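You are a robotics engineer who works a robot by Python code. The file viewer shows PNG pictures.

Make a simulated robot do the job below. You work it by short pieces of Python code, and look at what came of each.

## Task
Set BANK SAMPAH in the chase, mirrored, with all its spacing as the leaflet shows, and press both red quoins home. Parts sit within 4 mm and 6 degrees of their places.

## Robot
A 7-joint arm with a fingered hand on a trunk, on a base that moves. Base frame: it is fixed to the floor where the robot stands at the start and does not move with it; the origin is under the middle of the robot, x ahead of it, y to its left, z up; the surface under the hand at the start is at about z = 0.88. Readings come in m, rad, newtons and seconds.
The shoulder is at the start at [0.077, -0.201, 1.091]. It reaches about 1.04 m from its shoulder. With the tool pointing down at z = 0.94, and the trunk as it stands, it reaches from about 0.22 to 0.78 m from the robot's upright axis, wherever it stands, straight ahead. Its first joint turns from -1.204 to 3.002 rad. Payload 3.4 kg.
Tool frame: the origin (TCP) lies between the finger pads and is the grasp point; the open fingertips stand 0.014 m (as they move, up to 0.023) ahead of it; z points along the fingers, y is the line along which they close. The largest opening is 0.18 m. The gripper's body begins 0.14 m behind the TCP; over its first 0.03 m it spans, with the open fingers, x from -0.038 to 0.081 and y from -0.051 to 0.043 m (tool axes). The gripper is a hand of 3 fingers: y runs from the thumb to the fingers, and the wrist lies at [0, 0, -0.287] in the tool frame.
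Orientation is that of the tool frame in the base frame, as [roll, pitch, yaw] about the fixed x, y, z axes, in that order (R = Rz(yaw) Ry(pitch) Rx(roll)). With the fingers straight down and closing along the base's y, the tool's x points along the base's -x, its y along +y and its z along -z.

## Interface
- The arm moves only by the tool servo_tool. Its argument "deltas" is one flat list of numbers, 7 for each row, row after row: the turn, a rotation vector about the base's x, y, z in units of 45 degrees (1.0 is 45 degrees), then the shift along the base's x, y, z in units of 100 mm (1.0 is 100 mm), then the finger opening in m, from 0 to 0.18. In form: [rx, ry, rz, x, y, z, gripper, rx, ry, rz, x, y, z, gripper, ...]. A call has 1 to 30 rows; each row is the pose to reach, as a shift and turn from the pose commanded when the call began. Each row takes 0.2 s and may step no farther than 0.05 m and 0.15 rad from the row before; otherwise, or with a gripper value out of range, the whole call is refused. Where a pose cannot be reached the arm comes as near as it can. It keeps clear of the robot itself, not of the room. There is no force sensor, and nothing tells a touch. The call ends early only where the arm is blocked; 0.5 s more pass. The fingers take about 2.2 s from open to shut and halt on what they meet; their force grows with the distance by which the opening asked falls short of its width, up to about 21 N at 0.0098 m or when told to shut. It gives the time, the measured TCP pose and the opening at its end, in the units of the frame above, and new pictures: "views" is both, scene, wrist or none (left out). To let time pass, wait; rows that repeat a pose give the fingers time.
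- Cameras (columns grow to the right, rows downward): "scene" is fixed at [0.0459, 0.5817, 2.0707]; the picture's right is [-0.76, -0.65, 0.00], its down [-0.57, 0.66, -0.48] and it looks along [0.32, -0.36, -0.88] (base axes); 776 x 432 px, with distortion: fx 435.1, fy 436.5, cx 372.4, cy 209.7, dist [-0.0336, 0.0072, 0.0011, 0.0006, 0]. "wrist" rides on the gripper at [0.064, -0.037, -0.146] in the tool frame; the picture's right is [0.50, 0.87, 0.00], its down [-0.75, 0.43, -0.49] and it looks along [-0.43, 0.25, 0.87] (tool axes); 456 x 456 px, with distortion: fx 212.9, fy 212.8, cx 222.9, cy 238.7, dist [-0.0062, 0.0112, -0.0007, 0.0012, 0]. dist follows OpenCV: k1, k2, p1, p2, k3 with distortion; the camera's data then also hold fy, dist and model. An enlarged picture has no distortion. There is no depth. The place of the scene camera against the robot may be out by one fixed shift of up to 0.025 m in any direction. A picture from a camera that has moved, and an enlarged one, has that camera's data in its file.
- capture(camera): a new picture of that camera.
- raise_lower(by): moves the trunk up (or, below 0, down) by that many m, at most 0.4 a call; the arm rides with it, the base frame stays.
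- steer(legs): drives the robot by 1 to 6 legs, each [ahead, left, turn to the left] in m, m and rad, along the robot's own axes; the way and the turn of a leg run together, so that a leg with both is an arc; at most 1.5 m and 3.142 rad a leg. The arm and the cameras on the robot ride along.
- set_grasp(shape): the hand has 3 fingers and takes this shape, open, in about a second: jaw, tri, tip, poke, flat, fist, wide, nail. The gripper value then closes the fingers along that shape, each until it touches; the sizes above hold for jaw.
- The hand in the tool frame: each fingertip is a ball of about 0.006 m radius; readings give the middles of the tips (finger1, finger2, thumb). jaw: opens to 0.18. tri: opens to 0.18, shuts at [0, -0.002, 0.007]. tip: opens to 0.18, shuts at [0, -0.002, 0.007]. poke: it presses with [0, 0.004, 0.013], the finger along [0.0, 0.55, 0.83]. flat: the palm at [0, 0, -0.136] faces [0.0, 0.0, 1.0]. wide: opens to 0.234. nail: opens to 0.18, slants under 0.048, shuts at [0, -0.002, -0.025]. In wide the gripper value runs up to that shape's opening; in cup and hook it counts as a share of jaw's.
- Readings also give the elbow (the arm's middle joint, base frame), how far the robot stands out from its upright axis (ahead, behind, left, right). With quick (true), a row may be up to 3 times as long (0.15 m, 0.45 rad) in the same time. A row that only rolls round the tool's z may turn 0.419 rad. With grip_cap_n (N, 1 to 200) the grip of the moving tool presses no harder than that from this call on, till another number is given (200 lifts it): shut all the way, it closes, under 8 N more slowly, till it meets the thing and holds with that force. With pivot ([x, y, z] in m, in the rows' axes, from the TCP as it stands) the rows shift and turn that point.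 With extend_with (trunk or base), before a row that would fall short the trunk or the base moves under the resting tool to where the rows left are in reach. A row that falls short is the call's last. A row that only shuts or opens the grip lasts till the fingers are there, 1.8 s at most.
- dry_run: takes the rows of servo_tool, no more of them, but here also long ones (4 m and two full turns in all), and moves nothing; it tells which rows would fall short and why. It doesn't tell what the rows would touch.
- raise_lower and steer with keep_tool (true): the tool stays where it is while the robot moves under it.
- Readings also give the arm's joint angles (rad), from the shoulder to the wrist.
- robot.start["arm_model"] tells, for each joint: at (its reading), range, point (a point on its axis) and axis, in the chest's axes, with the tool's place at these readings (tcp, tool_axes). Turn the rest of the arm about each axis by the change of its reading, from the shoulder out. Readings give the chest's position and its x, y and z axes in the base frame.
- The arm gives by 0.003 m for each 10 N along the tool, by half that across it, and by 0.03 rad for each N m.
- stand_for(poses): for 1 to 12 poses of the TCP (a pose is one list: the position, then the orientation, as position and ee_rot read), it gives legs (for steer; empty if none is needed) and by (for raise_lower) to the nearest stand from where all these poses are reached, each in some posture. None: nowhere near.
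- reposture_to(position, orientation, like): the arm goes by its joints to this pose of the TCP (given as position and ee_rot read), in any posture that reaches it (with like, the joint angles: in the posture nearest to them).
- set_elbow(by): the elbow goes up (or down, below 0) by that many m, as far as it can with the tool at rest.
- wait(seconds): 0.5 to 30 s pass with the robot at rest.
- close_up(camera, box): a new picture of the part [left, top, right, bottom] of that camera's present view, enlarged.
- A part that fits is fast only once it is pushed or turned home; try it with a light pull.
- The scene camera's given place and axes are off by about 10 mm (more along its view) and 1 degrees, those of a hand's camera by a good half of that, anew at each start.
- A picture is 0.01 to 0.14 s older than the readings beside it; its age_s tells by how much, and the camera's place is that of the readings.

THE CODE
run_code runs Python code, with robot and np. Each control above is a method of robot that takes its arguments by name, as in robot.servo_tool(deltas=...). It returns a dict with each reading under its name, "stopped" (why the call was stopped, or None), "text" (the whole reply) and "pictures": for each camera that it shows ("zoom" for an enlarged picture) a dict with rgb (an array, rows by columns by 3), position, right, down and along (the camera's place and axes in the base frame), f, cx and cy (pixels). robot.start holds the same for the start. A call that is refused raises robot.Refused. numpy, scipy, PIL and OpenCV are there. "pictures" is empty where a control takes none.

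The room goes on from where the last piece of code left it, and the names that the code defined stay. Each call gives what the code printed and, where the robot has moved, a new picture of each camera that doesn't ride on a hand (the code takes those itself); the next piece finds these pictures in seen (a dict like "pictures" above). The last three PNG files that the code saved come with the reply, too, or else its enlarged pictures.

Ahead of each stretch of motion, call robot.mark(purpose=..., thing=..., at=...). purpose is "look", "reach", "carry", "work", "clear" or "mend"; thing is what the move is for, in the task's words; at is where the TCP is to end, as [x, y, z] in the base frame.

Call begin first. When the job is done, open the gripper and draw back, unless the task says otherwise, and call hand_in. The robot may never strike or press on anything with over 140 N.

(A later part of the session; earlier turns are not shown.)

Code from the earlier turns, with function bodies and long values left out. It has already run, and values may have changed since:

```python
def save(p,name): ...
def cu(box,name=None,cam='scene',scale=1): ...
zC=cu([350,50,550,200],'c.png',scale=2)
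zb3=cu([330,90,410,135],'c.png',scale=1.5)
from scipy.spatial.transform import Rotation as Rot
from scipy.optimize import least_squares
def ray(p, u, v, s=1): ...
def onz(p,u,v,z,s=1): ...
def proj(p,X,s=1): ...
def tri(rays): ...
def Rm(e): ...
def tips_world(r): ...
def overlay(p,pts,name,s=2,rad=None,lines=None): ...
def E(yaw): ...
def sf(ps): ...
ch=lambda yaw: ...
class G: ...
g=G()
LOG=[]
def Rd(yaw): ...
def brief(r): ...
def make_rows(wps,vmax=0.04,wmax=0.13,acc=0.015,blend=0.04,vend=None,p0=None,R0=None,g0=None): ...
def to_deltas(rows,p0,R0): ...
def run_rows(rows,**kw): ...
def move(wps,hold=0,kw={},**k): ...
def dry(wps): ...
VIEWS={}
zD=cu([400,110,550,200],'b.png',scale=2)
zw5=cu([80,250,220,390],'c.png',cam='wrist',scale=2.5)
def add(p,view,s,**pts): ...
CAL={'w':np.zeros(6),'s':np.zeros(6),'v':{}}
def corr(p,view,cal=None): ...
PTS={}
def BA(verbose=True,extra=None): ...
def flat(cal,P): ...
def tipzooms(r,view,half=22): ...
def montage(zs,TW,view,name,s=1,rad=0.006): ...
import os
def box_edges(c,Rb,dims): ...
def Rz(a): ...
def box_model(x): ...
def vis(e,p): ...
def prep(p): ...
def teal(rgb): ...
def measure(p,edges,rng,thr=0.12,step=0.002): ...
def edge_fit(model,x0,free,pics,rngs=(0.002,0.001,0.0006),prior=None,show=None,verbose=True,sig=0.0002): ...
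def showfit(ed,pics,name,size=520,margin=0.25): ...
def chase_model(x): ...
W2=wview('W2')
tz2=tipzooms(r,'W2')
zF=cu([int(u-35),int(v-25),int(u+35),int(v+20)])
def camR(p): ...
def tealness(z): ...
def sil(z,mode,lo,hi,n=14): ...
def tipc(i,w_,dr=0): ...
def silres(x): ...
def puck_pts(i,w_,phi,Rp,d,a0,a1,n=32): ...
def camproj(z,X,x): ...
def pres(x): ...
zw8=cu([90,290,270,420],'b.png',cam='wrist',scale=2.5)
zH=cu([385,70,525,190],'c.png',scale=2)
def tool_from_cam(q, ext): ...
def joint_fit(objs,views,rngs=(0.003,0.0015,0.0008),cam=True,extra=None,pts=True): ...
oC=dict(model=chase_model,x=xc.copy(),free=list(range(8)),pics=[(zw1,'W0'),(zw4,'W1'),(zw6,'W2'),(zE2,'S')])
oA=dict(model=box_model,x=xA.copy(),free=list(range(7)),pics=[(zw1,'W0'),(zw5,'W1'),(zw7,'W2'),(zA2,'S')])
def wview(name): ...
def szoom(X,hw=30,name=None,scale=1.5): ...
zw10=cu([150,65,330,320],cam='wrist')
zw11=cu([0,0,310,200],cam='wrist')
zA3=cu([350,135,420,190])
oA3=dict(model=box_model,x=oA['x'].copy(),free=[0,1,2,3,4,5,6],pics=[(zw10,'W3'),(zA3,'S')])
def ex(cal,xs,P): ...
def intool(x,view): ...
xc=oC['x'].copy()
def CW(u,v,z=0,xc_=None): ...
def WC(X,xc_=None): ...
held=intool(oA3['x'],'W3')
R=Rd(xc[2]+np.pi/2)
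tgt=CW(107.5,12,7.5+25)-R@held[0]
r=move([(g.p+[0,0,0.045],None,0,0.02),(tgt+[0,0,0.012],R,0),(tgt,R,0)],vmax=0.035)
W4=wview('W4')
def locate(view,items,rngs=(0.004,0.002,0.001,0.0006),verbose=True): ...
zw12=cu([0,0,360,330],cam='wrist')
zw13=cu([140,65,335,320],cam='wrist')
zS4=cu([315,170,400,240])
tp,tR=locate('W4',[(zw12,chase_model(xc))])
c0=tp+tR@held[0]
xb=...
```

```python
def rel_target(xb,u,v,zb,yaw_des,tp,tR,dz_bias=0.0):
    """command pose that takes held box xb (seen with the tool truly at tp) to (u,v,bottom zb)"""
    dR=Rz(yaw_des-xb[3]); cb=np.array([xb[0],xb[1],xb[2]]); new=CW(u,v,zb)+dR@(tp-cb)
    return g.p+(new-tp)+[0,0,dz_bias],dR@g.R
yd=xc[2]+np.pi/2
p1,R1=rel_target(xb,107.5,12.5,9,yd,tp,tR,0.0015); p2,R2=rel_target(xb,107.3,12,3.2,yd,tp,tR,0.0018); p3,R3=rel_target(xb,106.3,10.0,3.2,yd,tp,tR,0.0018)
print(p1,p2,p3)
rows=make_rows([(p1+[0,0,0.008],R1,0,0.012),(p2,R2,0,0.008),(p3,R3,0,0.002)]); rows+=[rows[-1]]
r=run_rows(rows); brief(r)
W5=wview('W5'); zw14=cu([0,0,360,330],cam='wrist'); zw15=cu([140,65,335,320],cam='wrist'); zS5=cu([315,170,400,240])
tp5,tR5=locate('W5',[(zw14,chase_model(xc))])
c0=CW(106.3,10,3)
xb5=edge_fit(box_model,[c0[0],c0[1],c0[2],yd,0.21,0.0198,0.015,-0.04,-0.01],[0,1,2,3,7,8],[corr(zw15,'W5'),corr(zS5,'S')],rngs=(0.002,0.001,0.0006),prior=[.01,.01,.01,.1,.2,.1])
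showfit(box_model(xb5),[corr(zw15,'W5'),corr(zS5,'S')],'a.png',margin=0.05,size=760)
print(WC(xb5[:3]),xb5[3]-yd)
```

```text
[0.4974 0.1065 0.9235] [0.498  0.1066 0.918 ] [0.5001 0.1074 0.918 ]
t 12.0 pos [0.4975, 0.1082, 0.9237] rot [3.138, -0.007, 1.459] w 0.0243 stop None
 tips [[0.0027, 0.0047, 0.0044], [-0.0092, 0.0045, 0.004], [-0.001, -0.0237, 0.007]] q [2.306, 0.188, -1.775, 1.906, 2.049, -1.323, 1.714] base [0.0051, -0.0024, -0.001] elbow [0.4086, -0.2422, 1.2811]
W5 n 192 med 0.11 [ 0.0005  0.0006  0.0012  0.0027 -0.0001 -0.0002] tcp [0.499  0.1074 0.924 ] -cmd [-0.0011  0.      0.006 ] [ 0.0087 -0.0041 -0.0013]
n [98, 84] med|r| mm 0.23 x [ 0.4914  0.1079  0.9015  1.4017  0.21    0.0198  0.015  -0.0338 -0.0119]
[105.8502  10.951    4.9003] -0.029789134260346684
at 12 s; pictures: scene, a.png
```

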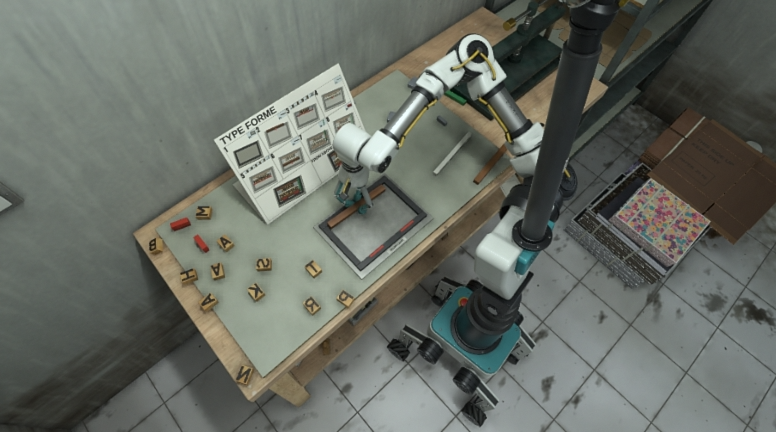

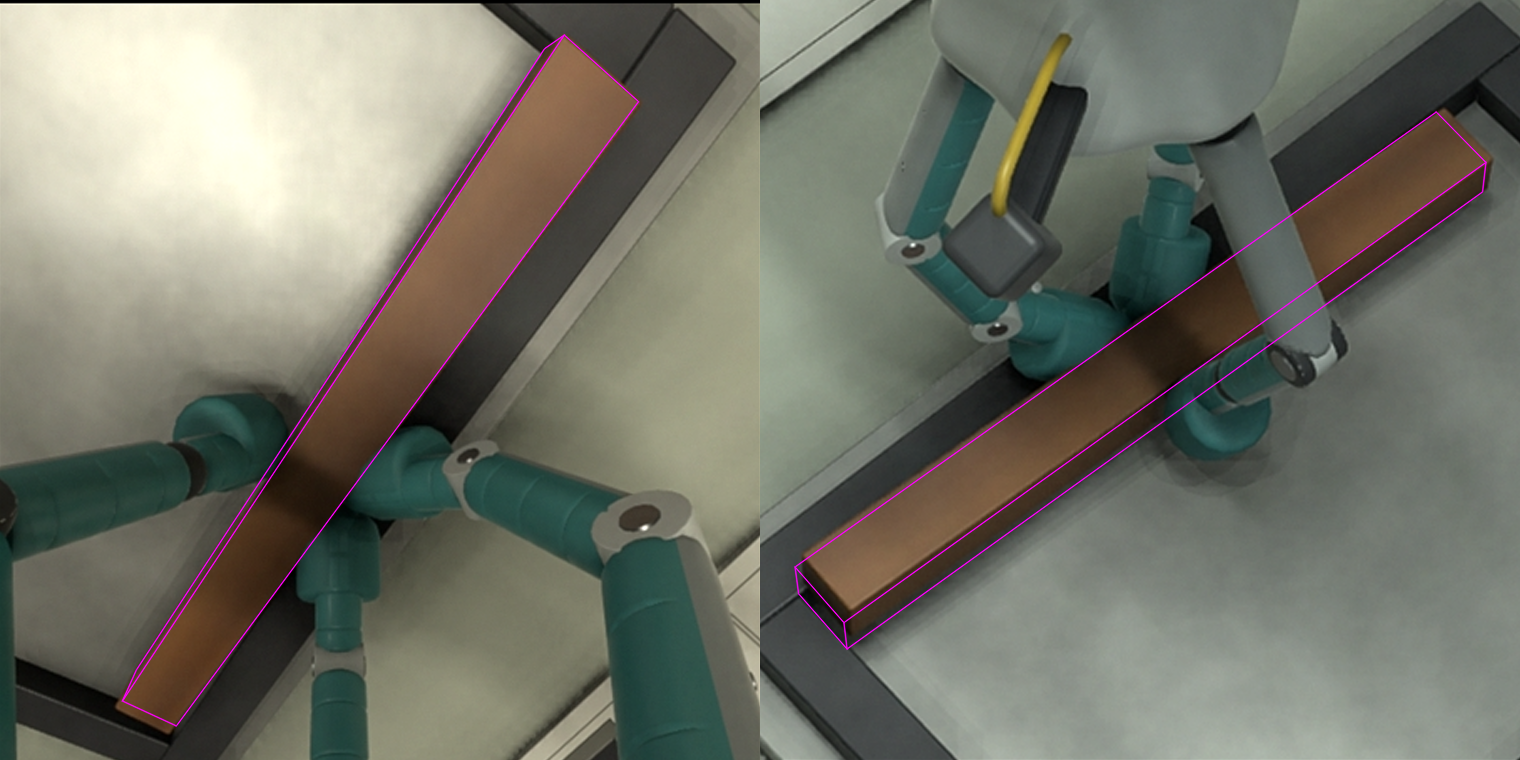

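```python
c0=CW(107,11,8)
xb5=edge_fit(box_model,[c0[0],c0[1],c0[2],yd-0.02,0.21,0.0198,0.015,-0.04,-0.02],[0,1,2,3,7,8],[corr(zw15,'W5'),corr(zS5,'S')],rngs=(0.004,0.003,0.002,0.001,0.0006),prior=[.01,.01,.01,.1,.2,.1])
showfit(box_model(xb5),[corr(zw15,'W5'),corr(zS5,'S')],'a.png',margin=0.05,size=760)
print(WC(xb5[:3]),xb5[3]-yd,intool(xb5,'W5'))
def corners(x):
    Rb=Rz(x[3])
    if len(x)>7: Rb=Rb@Rot.from_euler('xy',x[7:9]).as_matrix()
    c=np.array([x[0],x[1],x[2]+x[6]/2]); return np.array([c+Rb@(np.array([i,j,k])*x[4:7]/2) for k in (-1,1) for i in (-1,1) for j in (-1,1)])
print(np.array([WC(X) for X in corners(xb5)]))
szoom(CW(107,5,12),20,'b.png'); cu([185,185,265,275],'c.png',cam='wrist',scale=1.8);
```

```text
n [107, 114] med|r| mm 0.08 x [ 0.4902  0.1066  0.9054  1.4012  0.21    0.0198  0.015  -0.0515 -0.031 ]
[107.3885  11.9409   8.7621] -0.030289744698861032 (array([-0.0019, -0.0087,  0.011 ]), array([[ 0.998 ,  0.0605, -0.0188],
       [ 0.0595, -0.997 , -0.0501],
       [-0.0218,  0.0489, -0.9986]]))
[[212.3845   4.8444   6.0278]
 [211.7541  24.6081   5.0088]
 [  2.5819  -1.5124  12.5426]
 [  1.9514  18.2513  11.5236]
 [212.8257   5.6305  21.0007]
 [212.1952  25.3942  19.9816]
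 [  3.023   -0.7263  27.5155]
 [  2.3926  19.0374  26.4965]]
at 12 s; pictures: a.png, b.png, c.png
```

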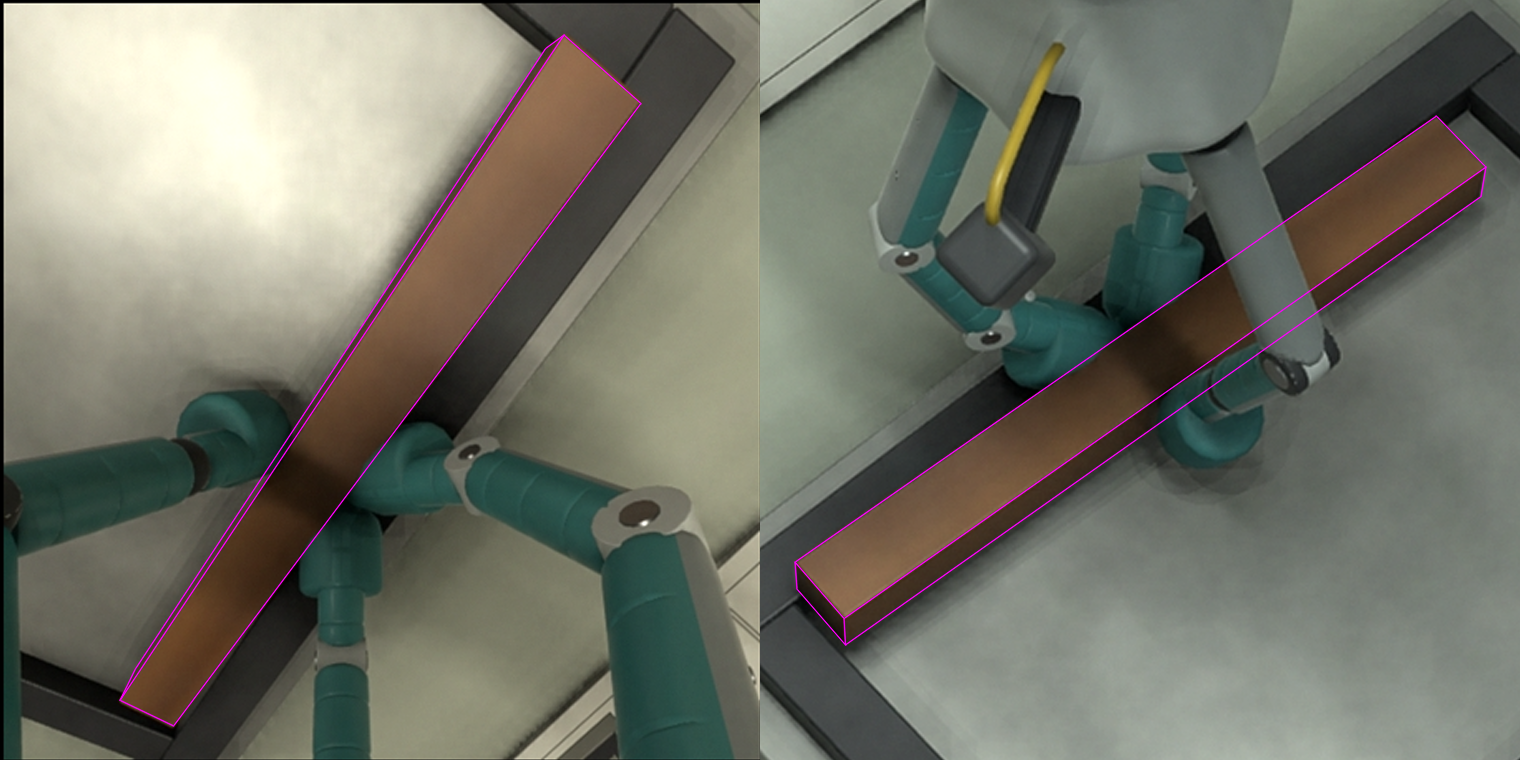

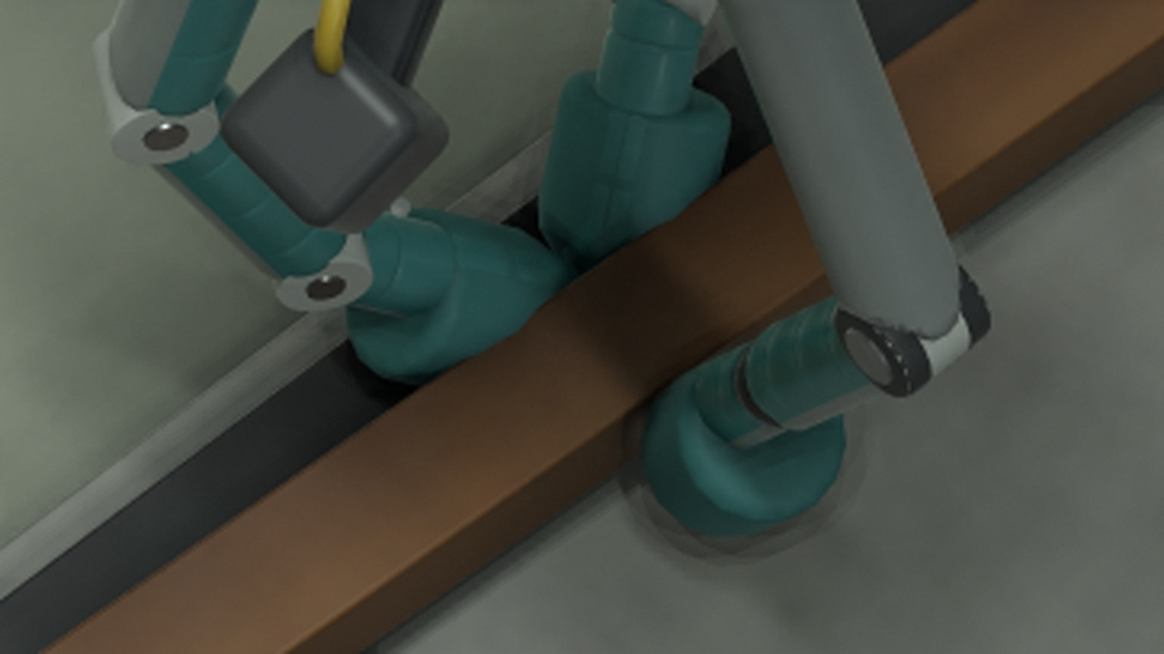

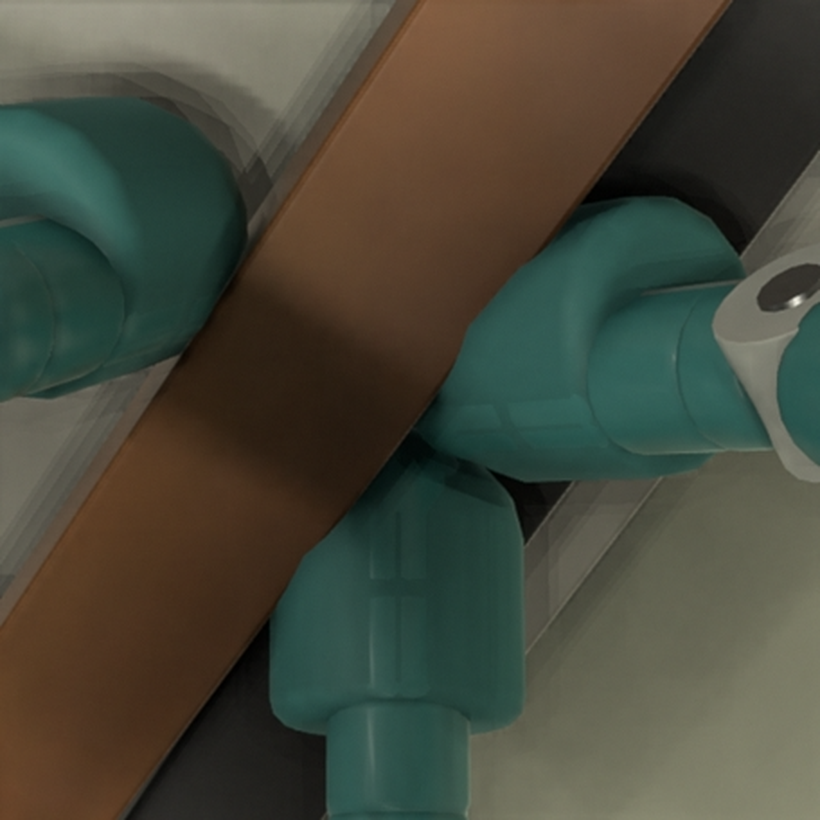

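```python
print(LOG[-1]); print(len(rows)); print([np.round(r_[0],4) for r_ in rows])
p=robot.capture(camera='wrist')['pictures']['wrist']; print(p['position'],W5['position'],zw14['position'],zw15['position'])
for n in ('W3','W4','W5'): print(VIEWS[n]['tips'])
```

```text
time_s: 12.0
position: [0.4975, 0.1082, 0.9237]
ee_rot: [3.138, -0.007, 1.459]
grip_width: 0.0243
shape: jaw
fingertips: [[0.0027, 0.0047, 0.0044], [-0.0092, 0.0045, 0.004], [-0.001, -0.0237, 0.007]]
joint angles: [2.306, 0.188, -1.775, 1.906, 2.049, -1.323, 1.714]
elbow: [0.4086, -0.2422, 1.2811]
joints allow a turn about the tool's z of: [1.92, -4.712]
trunk travel left (down, up): [-0.2, 0.342]
robot x, y, heading: [0.0051, -0.0024, -0.001]
stands out: [0.542, 0.256, 0.237, 0.312]
chest position: [0.0598, -0.0023, 1.0927]
chest axes: [[0.981, 0.0004, -0.194], [0.0, 1.0, 0.0023], [0.194, -0.0023, 0.981]]
5
[array([0.4974, 0.1065, 0.9319]), array([0.4977, 0.1066, 0.9241]), array([0.4983, 0.1068, 0.9182]), array([0.5001, 0.1074, 0.918 ]), array([0.5001, 0.1074, 0.918 ])]
[0.4677 0.1746 1.0712] [0.4677 0.1746 1.0712] [0.4677 0.1746 1.0712] [0.4677 0.1746 1.0712]
[[ 0.0096  0.008   0.0064]
 [-0.0147  0.0079  0.0062]
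 [-0.0004 -0.0212  0.0073]]
[[ 0.0039  0.0057  0.0048]
 [-0.0075  0.0064  0.0051]
 [-0.0004 -0.0212  0.0073]]
[[ 0.0027  0.0047  0.0044]
 [-0.0092  0.0045  0.004 ]
 [-0.001  -0.0237  0.007 ]]
at 12 s; pictures: none, as the robot has not moved
```

```python
zs=szoom(CW(107,5,12),20); zq=cu([185,185,265,275],cam='wrist')
S_=corr(zs,'S'); Q_=corr(zq,'W5')
for n,(a,b) in dict(screw1=((325,287),(788,287)),cross2=((607,189),(397,589)),cross1=((495,262),(512,426)),top2=((634,113),(398,702))).items():
    X,e=tri([ray(S_,*a,1.5),ray(Q_,*b,1.8)]); print(n,WC(X),np.array(e)*1000,'tool',tR5.T@(X-tp5))
# free-air view W2 : stereo of tip bumps and caps
overlay(corr(zF,'S'),None,'a.png',s=2)
tp2,tR2=tool_from_cam(corr(W2,'W2'),CAL['w'])
T2=np.array([tp2+tR2@tipc(i,0.05,-0.0004) for i in range(3)])
overlay(corr(zF,'S'),T2,'a.png',s=2,rad=0.006)
montage(tz2,T2,'W2','b.png',s=1.1); os.remove('tmp.png')
```

```text
screw1 [ 76.4275 -11.5724  39.2781] [0.031 0.031] tool [ 0.0286  0.0158 -0.0116]
cross2 [116.8767  -1.7245  33.2071] [0.8563 0.8563] tool [-0.0116  0.0048 -0.006 ]
cross1 [96.7109 -0.3432 38.182 ] [0.6942 0.6942] tool [ 0.0086  0.004  -0.0107]
top2 [126.7484  -7.785   33.9092] [0.5926 0.5926] tool [-0.0216  0.0105 -0.0067]
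at 12 s; pictures: a.png, b.png
```

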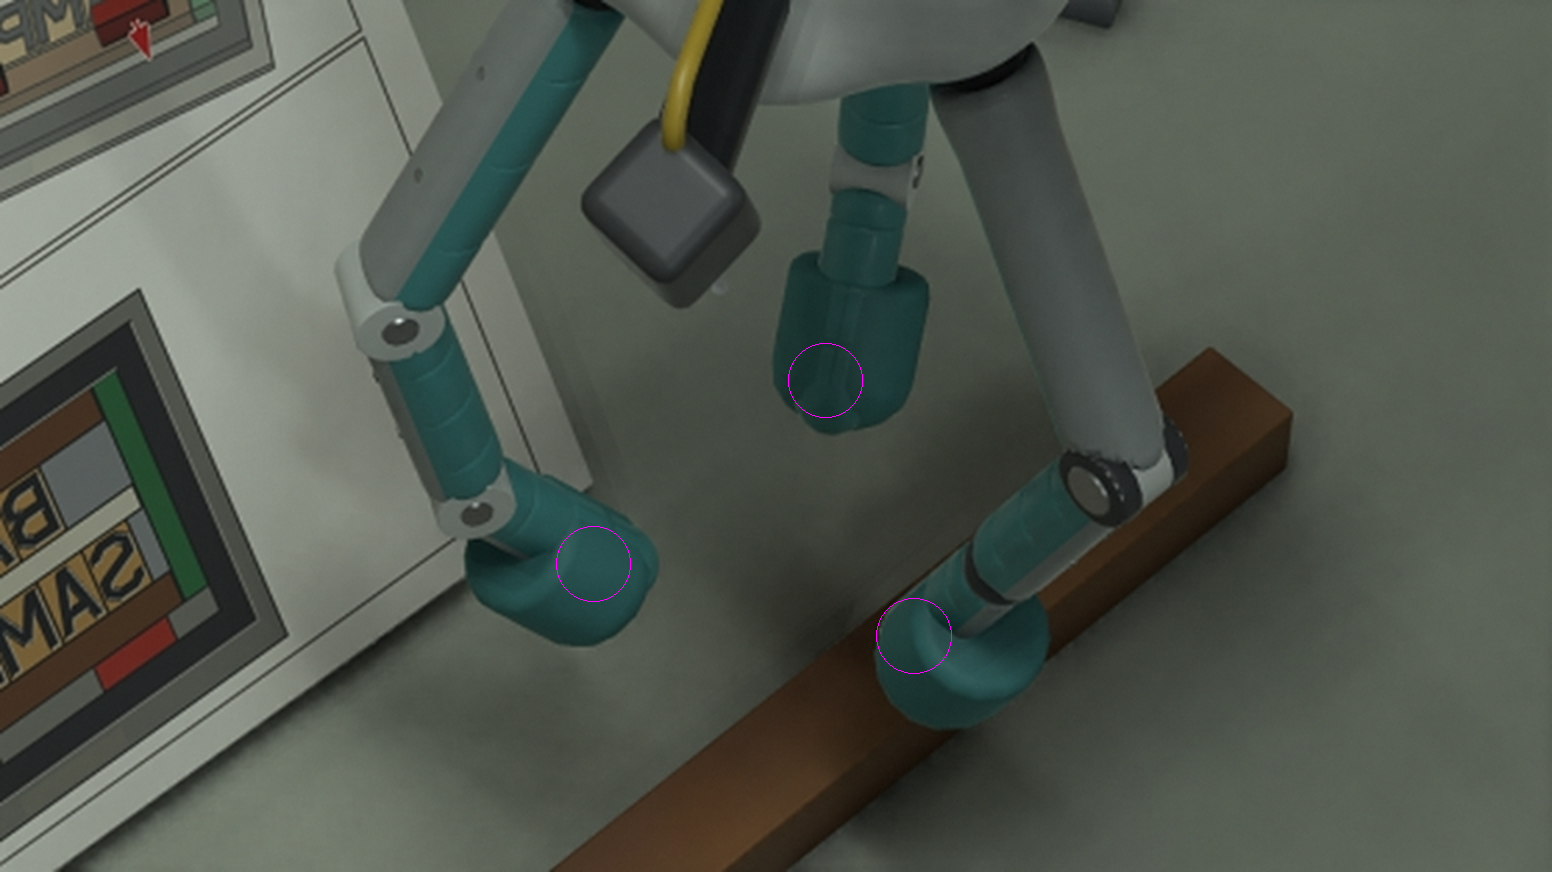

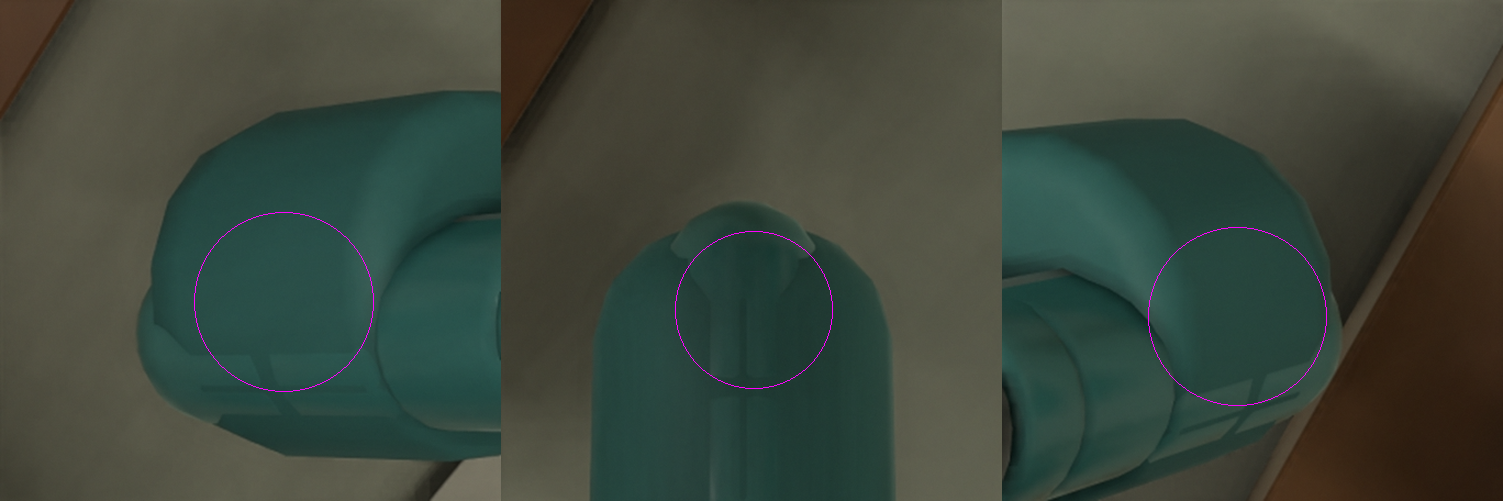

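```python
e1=np.array([np.cos(xc[2]),np.sin(xc[2]),0]); e2=np.array([-np.sin(xc[2]),np.cos(xc[2]),0]); ez=np.array([0,0,1.])
robot.mark(purpose='mend',thing='brown bar',at=list(map(float,g.p+[0,0,0.006]-0.002*e1)))
pa=g.p-0.0028*e1-0.0005*e2; pa[2]=0.9245
Ra=Rot.from_rotvec(-0.02*e1).as_matrix()@Rz(0.026)@g.R
rows=[((g.p+pa)/2+[0,0,0.002],g.R,0),(pa,Ra,0),(pa,Ra,0),(pa,Ra,0)]
r=run_rows(rows); brief(r)
def barcheck(name,x0,box=[140,65,335,320],sbox=[315,170,400,240],rngs=(0.004,0.003,0.002,0.001,0.0006)):
    V=wview(name); za=cu([0,0,360,330],cam='wrist'); zb=cu(box,cam='wrist'); zs=cu(sbox)
    tp,tR=locate(name,[(za,chase_model(xc))])
    x=edge_fit(box_model,x0,[0,1,2,3,7,8],[corr(zb,name),corr(zs,'S')],rngs=rngs,prior=[.01,.01,.01,.1,.2,.1])
    showfit(box_model(x),[corr(zb,name),corr(zs,'S')],'a.png',margin=0.05,size=600)
    print(WC(x[:3]),x[3]-yd,intool(x,name)[0]); print(np.round(np.array([WC(X) for X in corners(x)[:4]]),1).tolist())
    return x,tp,tR
x0=xb5.copy(); x0[:3]=CW(107.3,12.8,9.5); x0[3]+=0.02; x0[8]=-0.015
xb6,tp,tR=barcheck('W6',x0)
```

```text
t 13.1 pos [0.4956, 0.1072, 0.9248] rot [3.138, 0.018, 1.488] w 0.0235 stop None
 tips [[0.0046, 0.005, 0.0046], [-0.0102, 0.0048, 0.0052], [-0.0007, -0.0224, 0.0069]] q [2.321, 0.169, -1.78, 1.897, 2.07, -1.337, 1.688] base [0.005, -0.0023, -0.001] elbow [0.4043, -0.2323, 1.2874]
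W6 n 199 med 0.14 [ 0.0022  0.     -0.0007  0.0028 -0.0003  0.    ] tcp [0.4964 0.1079 0.9254] -cmd [-0.0008  0.0007  0.0009] [ 0.004  -0.0018 -0.0013]
n [107, 115] med|r| mm 0.10 x [ 0.4878  0.1068  0.9062  1.4275  0.21    0.0198  0.015  -0.0389 -0.0079]
[107.5246  14.3269   9.6121] -0.003981639000374848 [-0.0017 -0.0085  0.0118]
[[212.5, 4.6, 9.2], [212.4, 24.3, 8.4], [2.5, 3.7, 10.8], [2.4, 23.5, 10.1]]
at 13 s; pictures: scene, a.png
```

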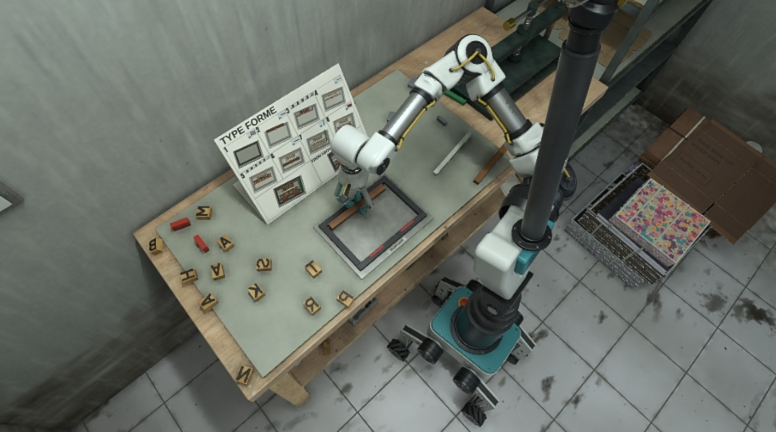

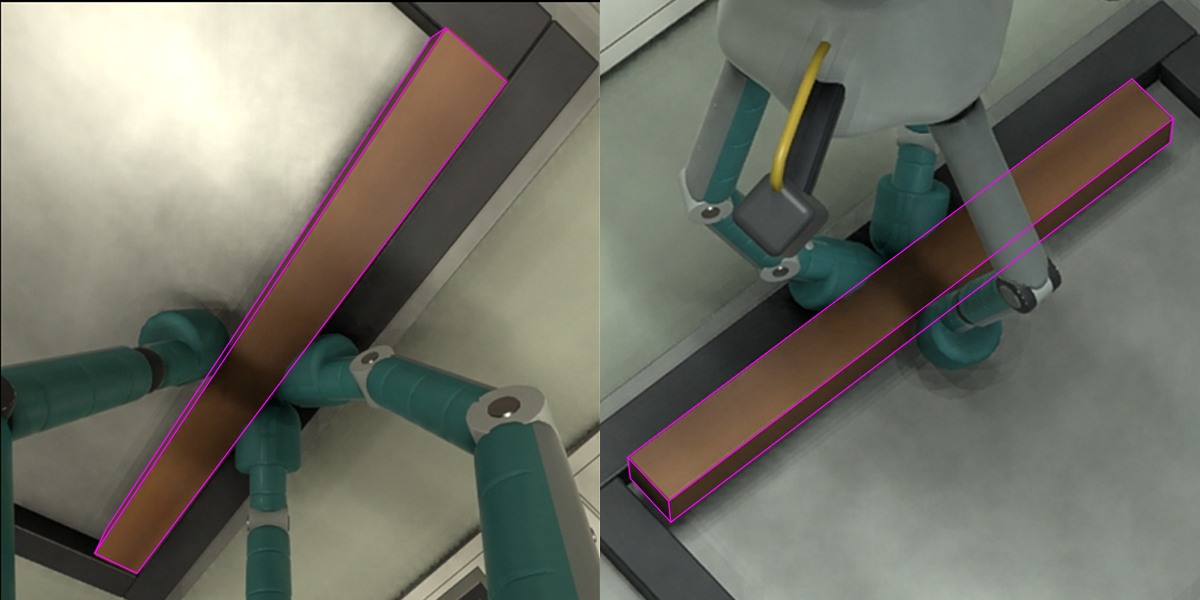

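```python
pb=g.p+0.0032*e1+0.001*e2; Rb=Rz(0.003)@g.R
robot.mark(purpose='carry',thing='brown bar',at=list(map(float,pb)))
r=run_rows([(pb,Rb,0),(pb,Rb,0),(pb,Rb,0),(pb+[0,0,0.0005],Rb,0.033),(pb+[0,0,0.0015],Rb,0.038),(pb+[0,0,0.002],Rb,0.041),(pb+[0,0,0.002],Rb,0.041)])
robot.mark(purpose='clear',thing='brown bar',at=[0.50,-0.02,1.0])
r=move([(g.p+[0,0,0.05],None,0.06),([0.50,-0.02,1.0],Rd(1.45),0.12)]); brief(r)
r=robot.set_grasp(shape='tip'); g.last=r; g.grip=0.18; brief(r); print(r['text'])
W7=wview('W7'); overlay(W7,None,'b.png',s=1.5)
zs=cu([315,170,400,240]); c0=CW(106.5,11,0)
xbar1=edge_fit(box_model,[*c0,yd,0.21,0.0198,0.015],[0,1,3],[corr(zs,'S')],rngs=(0.003,0.002,0.001,0.0006),show='a.png'); print(WC(xbar1[:3]),xbar1[3]-yd)
```

```text
t 17.3 pos [0.4981, -0.0191, 1.001] rot [3.14, 0.003, 1.453] w 0.1191 stop None
 tips [[0.0565, 0.0327, 0.0082], [-0.0566, 0.0327, 0.0072], [0.0004, -0.0659, 0.0081]] q [2.44, 0.496, -1.737, 2.026, 2.168, -1.48, 1.571] base [0.005, -0.0023, -0.001] elbow [0.3571, -0.3583, 1.3037]
t 18.2 pos [0.4982, -0.0187, 1.0009] rot [3.14, 0.003, 1.453] w 0.1795 stop None
 tips [[0.0836, 0.0494, 0.0087], [-0.0831, 0.049, 0.008], [0.0002, -0.0959, 0.0085]] q [2.44, 0.494, -1.737, 2.025, 2.168, -1.482, 1.571] base [0.005, -0.0024, -0.001] elbow [0.3571, -0.3583, 1.3037]
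time_s: 18.2
position: [0.4982, -0.0187, 1.0009]
ee_rot: [3.14, 0.003, 1.453]
grip_width: 0.1795
shape: tip
fingertips: [[0.0836, 0.0494, 0.0087], [-0.0831, 0.049, 0.008], [0.0002, -0.0959, 0.0085]]
joint angles: [2.44, 0.494, -1.737, 2.025, 2.168, -1.482, 1.571]
elbow: [0.3571, -0.3583, 1.3037]
trunk travel left (down, up): [-0.2, 0.342]
robot x, y, heading: [0.005, -0.0024, -0.001]
stands out: [0.565, 0.256, 0.237, 0.429]
chest position: [0.0621, -0.004, 1.0909]
chest axes: [[0.9803, 0.0006, -0.1976], [0.0, 1.0, 0.003], [0.1976, -0.003, 0.9803]]
n [138] med|r| mm 0.05 x [0.4908 0.1074 0.8966 1.4225 0.21   0.0198 0.015 ]
[106.4789  11.4973   0.    ] -0.008954710087758944
at 18 s; pictures: scene, b.png, a.png
```

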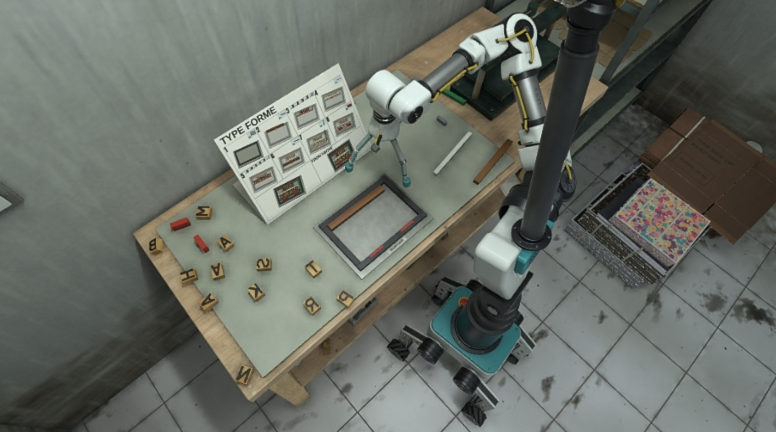

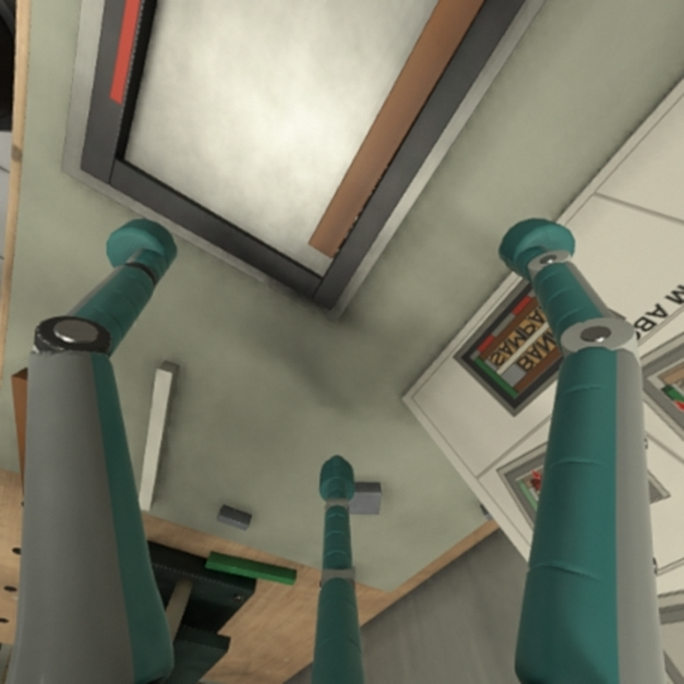

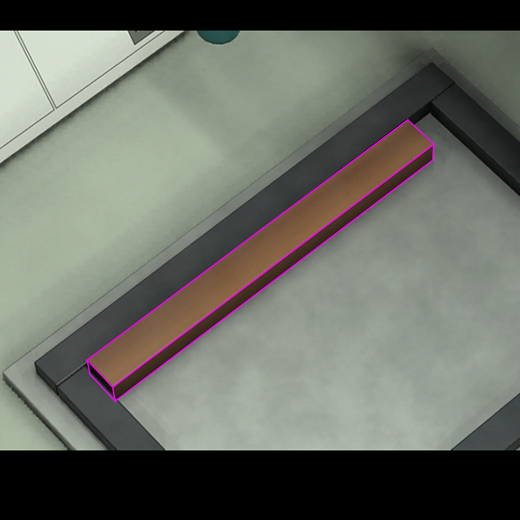

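```python
zw16=cu([30,0,370,230],cam='wrist'); locate('W7',[(zw16,chase_model(xc))])
zw17=cu([130,300,270,400],cam='wrist'); zw18=cu([0,230,130,360],cam='wrist')
ZM=0.8885
def init_from(p,view,pts,z,s):
    P=np.array([onz(corr(p,view),u,v,z,s) for u,v in pts]); return P
def box_from_corners(P,z0,H):
    # P: 4 top corners in order; long axis = P0->P1
    c=P.mean(0); a=(P[1]-P[0]+P[2]-P[3])/2; b=(P[3]-P[0]+P[2]-P[1])/2
    return np.array([c[0],c[1],z0,np.arctan2(a[1],a[0]),np.linalg.norm(a),np.linalg.norm(b),H])
PARTS={}
x=box_from_corners(init_from(zb3,'S',[(827,426),(1008,470),(1054,350),(875,307)],ZM+.015,1.5),ZM,.015); print(x)
PARTS['q1']=edge_fit(box_model,x,range(7),[corr(zb3,'S'),corr(zw5,'W1'),corr(zw8,'W2'),corr(zw17,'W7')],rngs=(0.003,0.002,0.001,0.0006),show='a.png')
x=box_from_corners(init_from(zC,'S',[(527,202),(580,224),(617,181),(566,159)],ZM+.015,2),ZM,.015); print(x)
PARTS['q2']=edge_fit(box_model,x,[0,1,3,4,5,6],[corr(zC,'S'),corr(zw8,'W2')],rngs=(0.003,0.002,0.001,0.0006),show='b.png')
x=box_from_corners(init_from(zH,'S',[(641,345),(700,395),(718,382),(660,333)],ZM+.015,2),ZM,.015); print(x)
PARTS['t1']=edge_fit(box_model,x,range(7),[corr(zH,'S'),corr(zw8,'W2'),corr(zw17,'W7')],rngs=(0.003,0.002,0.001,0.0006),show='c.png')
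x=box_from_corners(init_from(zH,'S',[(613,741),(874,448),(897,462),(638,754)],ZM+.015,2),ZM,.015); print(x)
PARTS['reg']=edge_fit(box_model,x,range(7),[corr(zH,'S'),corr(zD,'S'),corr(zw18,'W7')],rngs=(0.003,0.002,0.001,0.0006))
x=box_from_corners(init_from(zH,'S',[(908,793),(1159,500),(1194,520),(944,815)],ZM+.015,2),ZM,.015); print(x)
PARTS['bar2']=edge_fit(box_model,x,[0,1,3,4,5,6],[corr(zH,'S'),corr(zD,'S')],rngs=(0.003,0.002,0.001,0.0006))
```

```text
W7 n 171 med 0.12 [ 0.0019  0.0005 -0.0012  0.      0.0002 -0.0005] tcp [ 0.4987 -0.0189  1.0008] -cmd [-0.0013  0.0011  0.0008] [-0.0023 -0.0002  0.0017]
[ 0.6266 -0.2472  0.8885 -2.7479  0.0443  0.0389  0.015 ]
n [146, 146, 76, 73] med|r| mm 0.09 x [ 0.627  -0.2476  0.8878 -2.7504  0.0451  0.0402  0.0151]
[ 0.6722 -0.4234  0.8885 -2.9798  0.0368  0.0451  0.015 ]
n [145, 87] med|r| mm 0.18 x [ 0.6723 -0.4235  0.8885 -3.0212  0.0404  0.0454  0.015 ]
[ 0.4953 -0.3415  0.8885  2.9644  0.0395  0.0121  0.015 ]
n [93, 93, 94] med|r| mm 0.08 x [ 0.4958 -0.3427  0.8886  2.9858  0.0397  0.0123  0.015 ]
[ 0.3881 -0.253   0.8885 -1.5505  0.2105  0.0126  0.015 ]
n [119, 126, 128] med|r| mm 0.08 x [ 0.3878 -0.2535  0.8884 -1.5436  0.2102  0.0138  0.015 ]
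[ 0.2695 -0.3128  0.8885 -1.565   0.2096  0.0183  0.015 ]
n [139, 141] med|r| mm 0.09 x [ 0.2692 -0.3124  0.8885 -1.5597  0.21    0.02    0.015 ]
at 18 s; pictures: b.png, c.png
```

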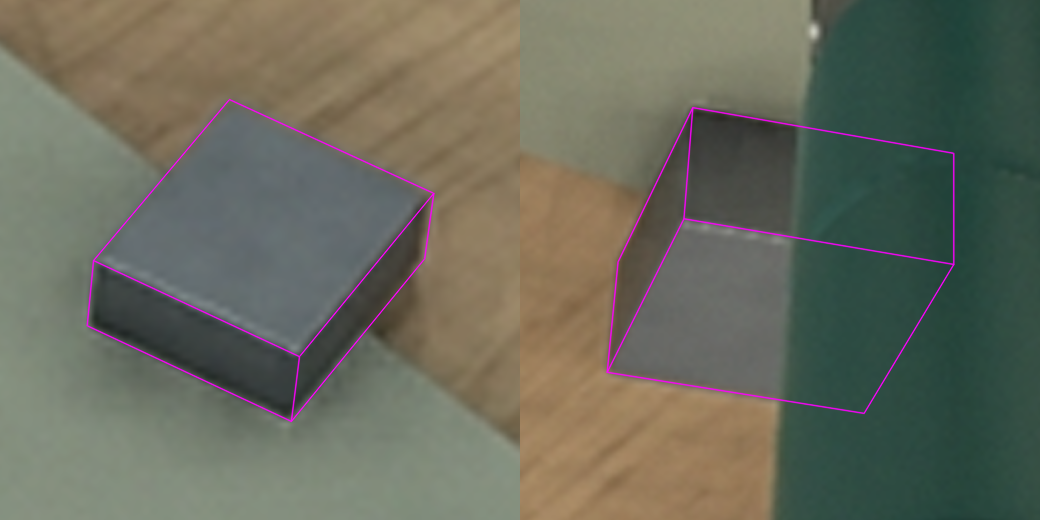

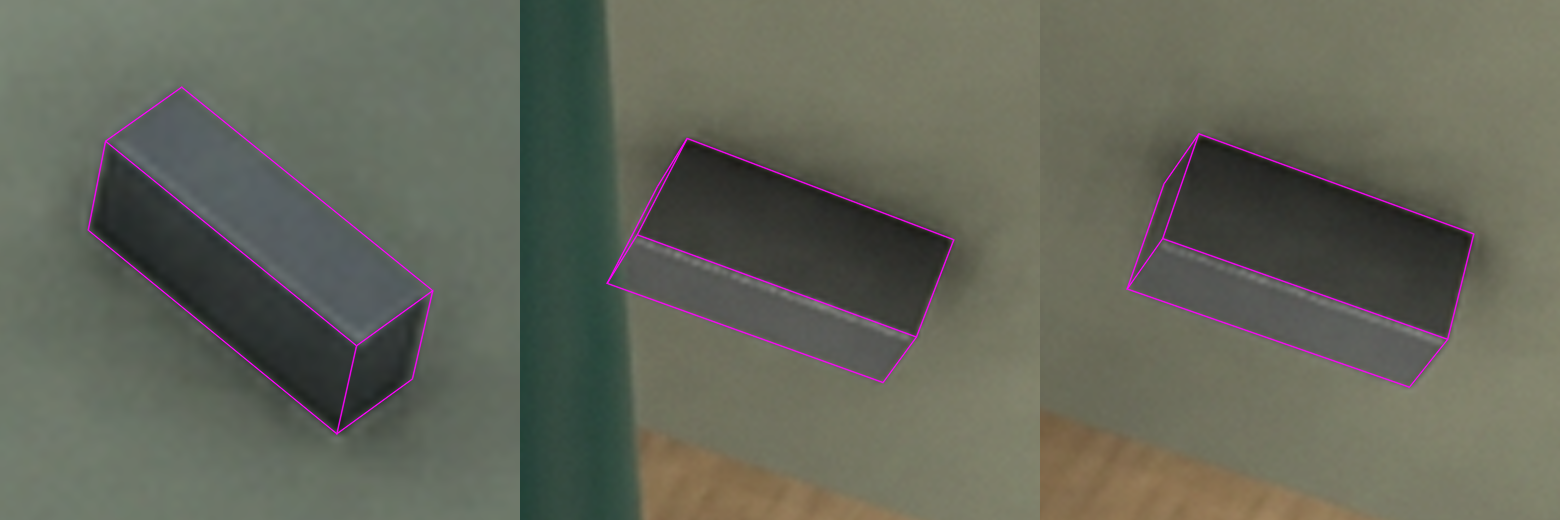

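```python
o,d1=ray(corr(zw5,'W1'),686,445,2.5); _,d2=ray(corr(zw5,'W1'),663,1135,2.5); n=np.cross(d1,d2)
os_,ds=ray(corr(zC,'S'),128,83,2); LT=os_+ds*((o-os_)@n)/(ds@n); print('top right',LT,'bottom right',PTS['leafR'],'bottom left',PTS['leafL'])
LB=PTS['leafR'].copy(); LL=PTS['leafL'].copy(); print(np.degrees(np.arctan2(LT[2]-LB[2],np.linalg.norm((LT-LB)[:2]))))
o,d=ray(corr(zb3,'S'),366,177,1.5); print('hidden spacer corner',onz(corr(zb3,'S'),366,177,ZM+.015,1.5),onz(corr(zw5,'W1'),630,917,ZM+.015,2.5),onz(corr(zw5,'W1'),632,943,ZM+.015,2.5))
print('press base corners',[onz(corr(zH,'S'),u,v,ZM,2) for u,v in [(1035,372),(738,150)]],[onz(corr(zH,'S'),u,v,ZM+0.015,2) for u,v in [(634,128),(655,113),(857,228),(838,243)]])
q=PARTS['q1']; R=Rd(q[3]+np.pi*1.5); ph=np.r_[q[:2],0.975]
print(dry([([0.54,-0.16,0.995],Rd(1.7),0.12),(ph,R,0.08),(ph-[0,0,0.07],R,0.08)]))
```

```text
top right [ 0.749  -0.119   1.1543] bottom right [ 0.599  -0.096   0.8963] bottom left [0.6603 0.3174 0.8926]
59.53329088767185
hidden spacer corner [ 0.7745 -0.2094  0.9035] [ 0.7708 -0.2072  0.9035] [ 0.7836 -0.2136  0.9035]
press base corners [array([ 0.3685, -0.4591,  0.8885]), array([ 0.56  , -0.4859,  0.8885])] [array([ 0.6012, -0.4509,  0.9035]), array([ 0.5993, -0.466 ,  0.9035]), array([ 0.4794, -0.4671,  0.9035]), array([ 0.481 , -0.4531,  0.9035])]
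every row is in reach
fingertips at the last pose, as now bent (base frame): [[0.639, -0.152, 0.898], [0.702, -0.305, 0.898], [0.537, -0.284, 0.898]]
at 18 s; pictures: scene
```

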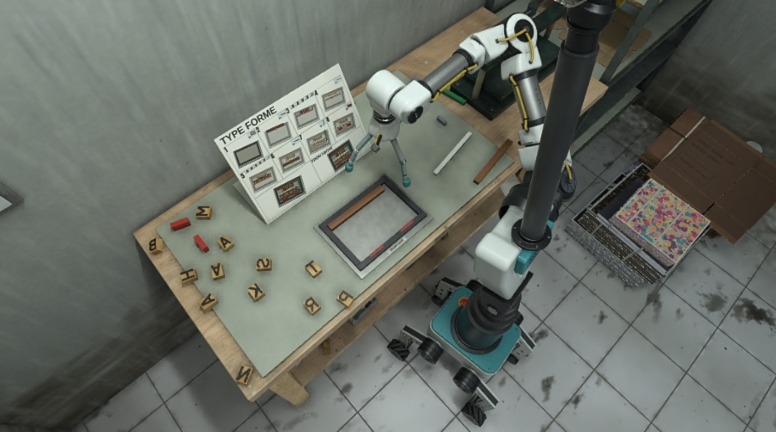

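```python
robot.mark(purpose='reach',thing='wide spacer',at=[float(q[0]),float(q[1]),0.91])
r=move([([0.56,-0.19,0.99],Rd(1.75),0.10),(ph-[0,0,0.015],R,0.07)]); brief(r)
W8=wview('W8'); overlay(W8,None,'a.png',s=2); szoom(g.p,40,'b.png');
```

```text
t 20.7 pos [0.6262, -0.2461, 0.9595] rot [-3.137, -0.005, 1.967] w 0.0668 stop None
 tips [[0.0351, 0.0201, 0.0069], [-0.0348, 0.0203, 0.0069], [-0.0001, -0.0403, 0.008]] q [2.229, 0.833, -1.792, 1.773, 1.904, -1.641, 0.522] base [0.005, -0.0024, -0.001] elbow [0.33, -0.4653, 1.2164]
at 21 s; pictures: scene, a.png, b.png
```

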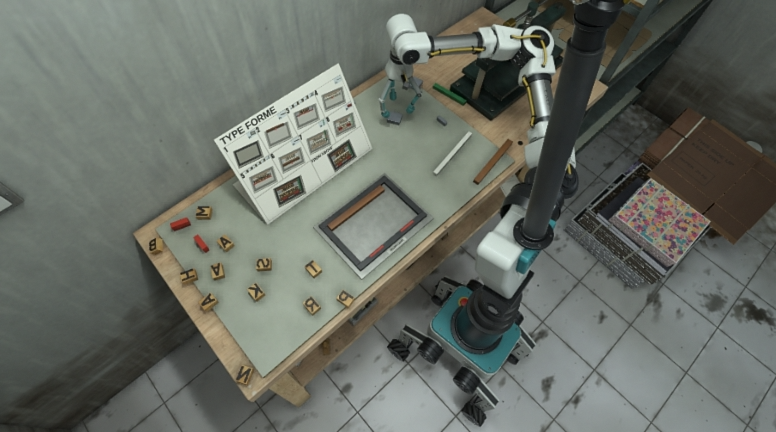

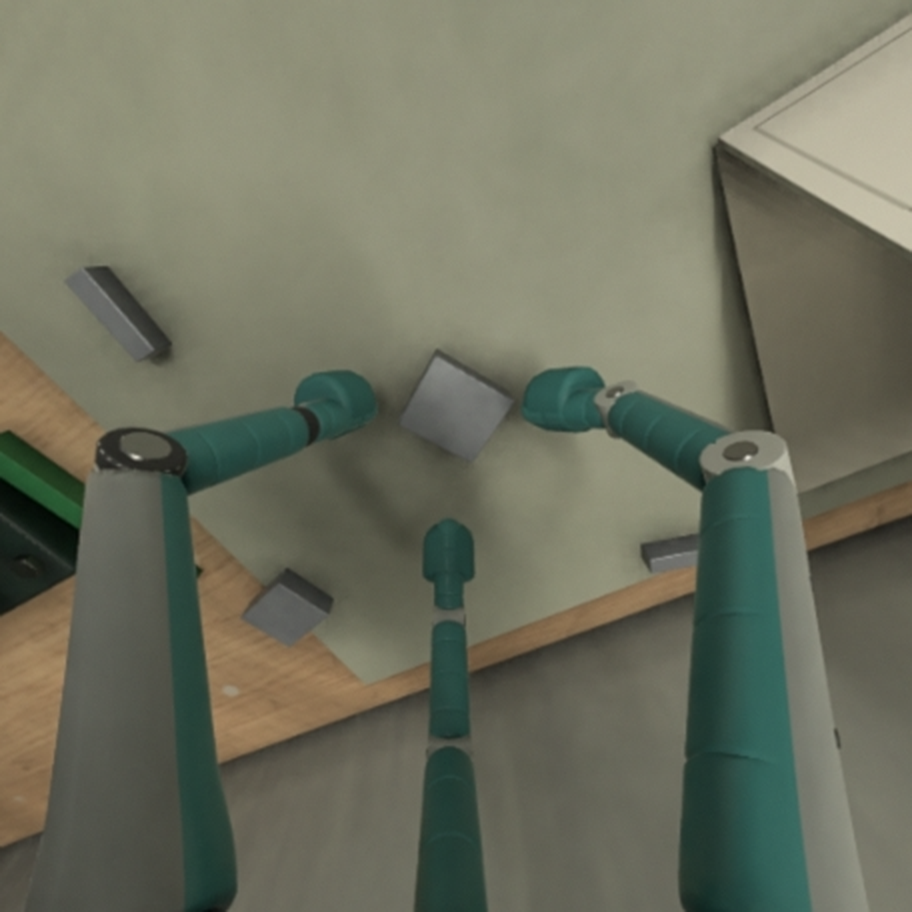

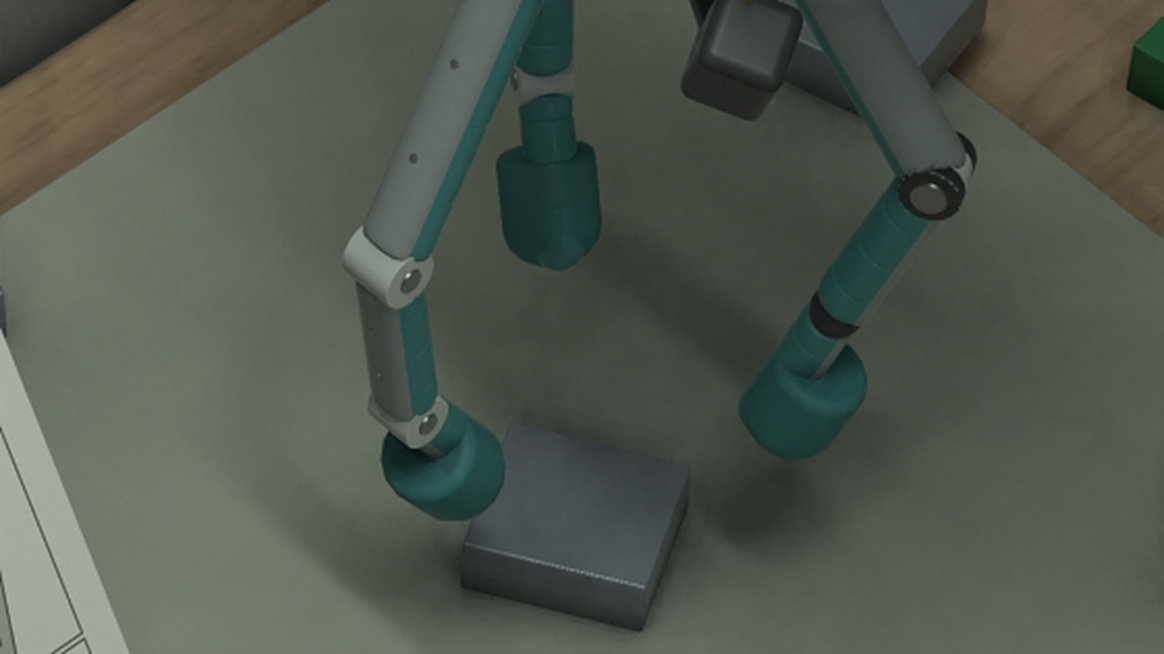

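```python
zw19=cu([20,120,270,335],cam='wrist'); zw20=cu([305,250,365,310],'b.png',cam='wrist',scale=1.5)
tp,tR=locate('W8',[(zw19,box_model(PARTS['q1'])+box_model(PARTS['t1'])+box_model(PARTS['q2']))])
zq2=cu([110,275,175,335],cam='wrist')
x=PARTS['q2'].copy(); x[3]+=np.pi/2; x[4:6]=0.045,0.040
PARTS['q2']=edge_fit(box_model,x,[0,1,2,3],[corr(zC,'S'),corr(zw8,'W2'),corr(zq2,'W8')],show='a.png')
PARTS['q1'][4:7]=0.045,0.040,0.015
cu([0,200,110,310],'c.png',cam='wrist',scale=1.5);
```

```text
W8 n 376 med 0.18 [-0.0042  0.0006  0.0002 -0.001   0.0137  0.0052] tcp [ 0.6238 -0.2493  0.9614] -cmd [-0.0033 -0.0017  0.0014] [ 0.0162 -0.0049  0.0076]
n [146, 87, 146] med|r| mm 0.16 x [ 0.6722 -0.4232  0.8888 -1.4481  0.045   0.04    0.015 ]
at 21 s; pictures: b.png, a.png, c.png
```

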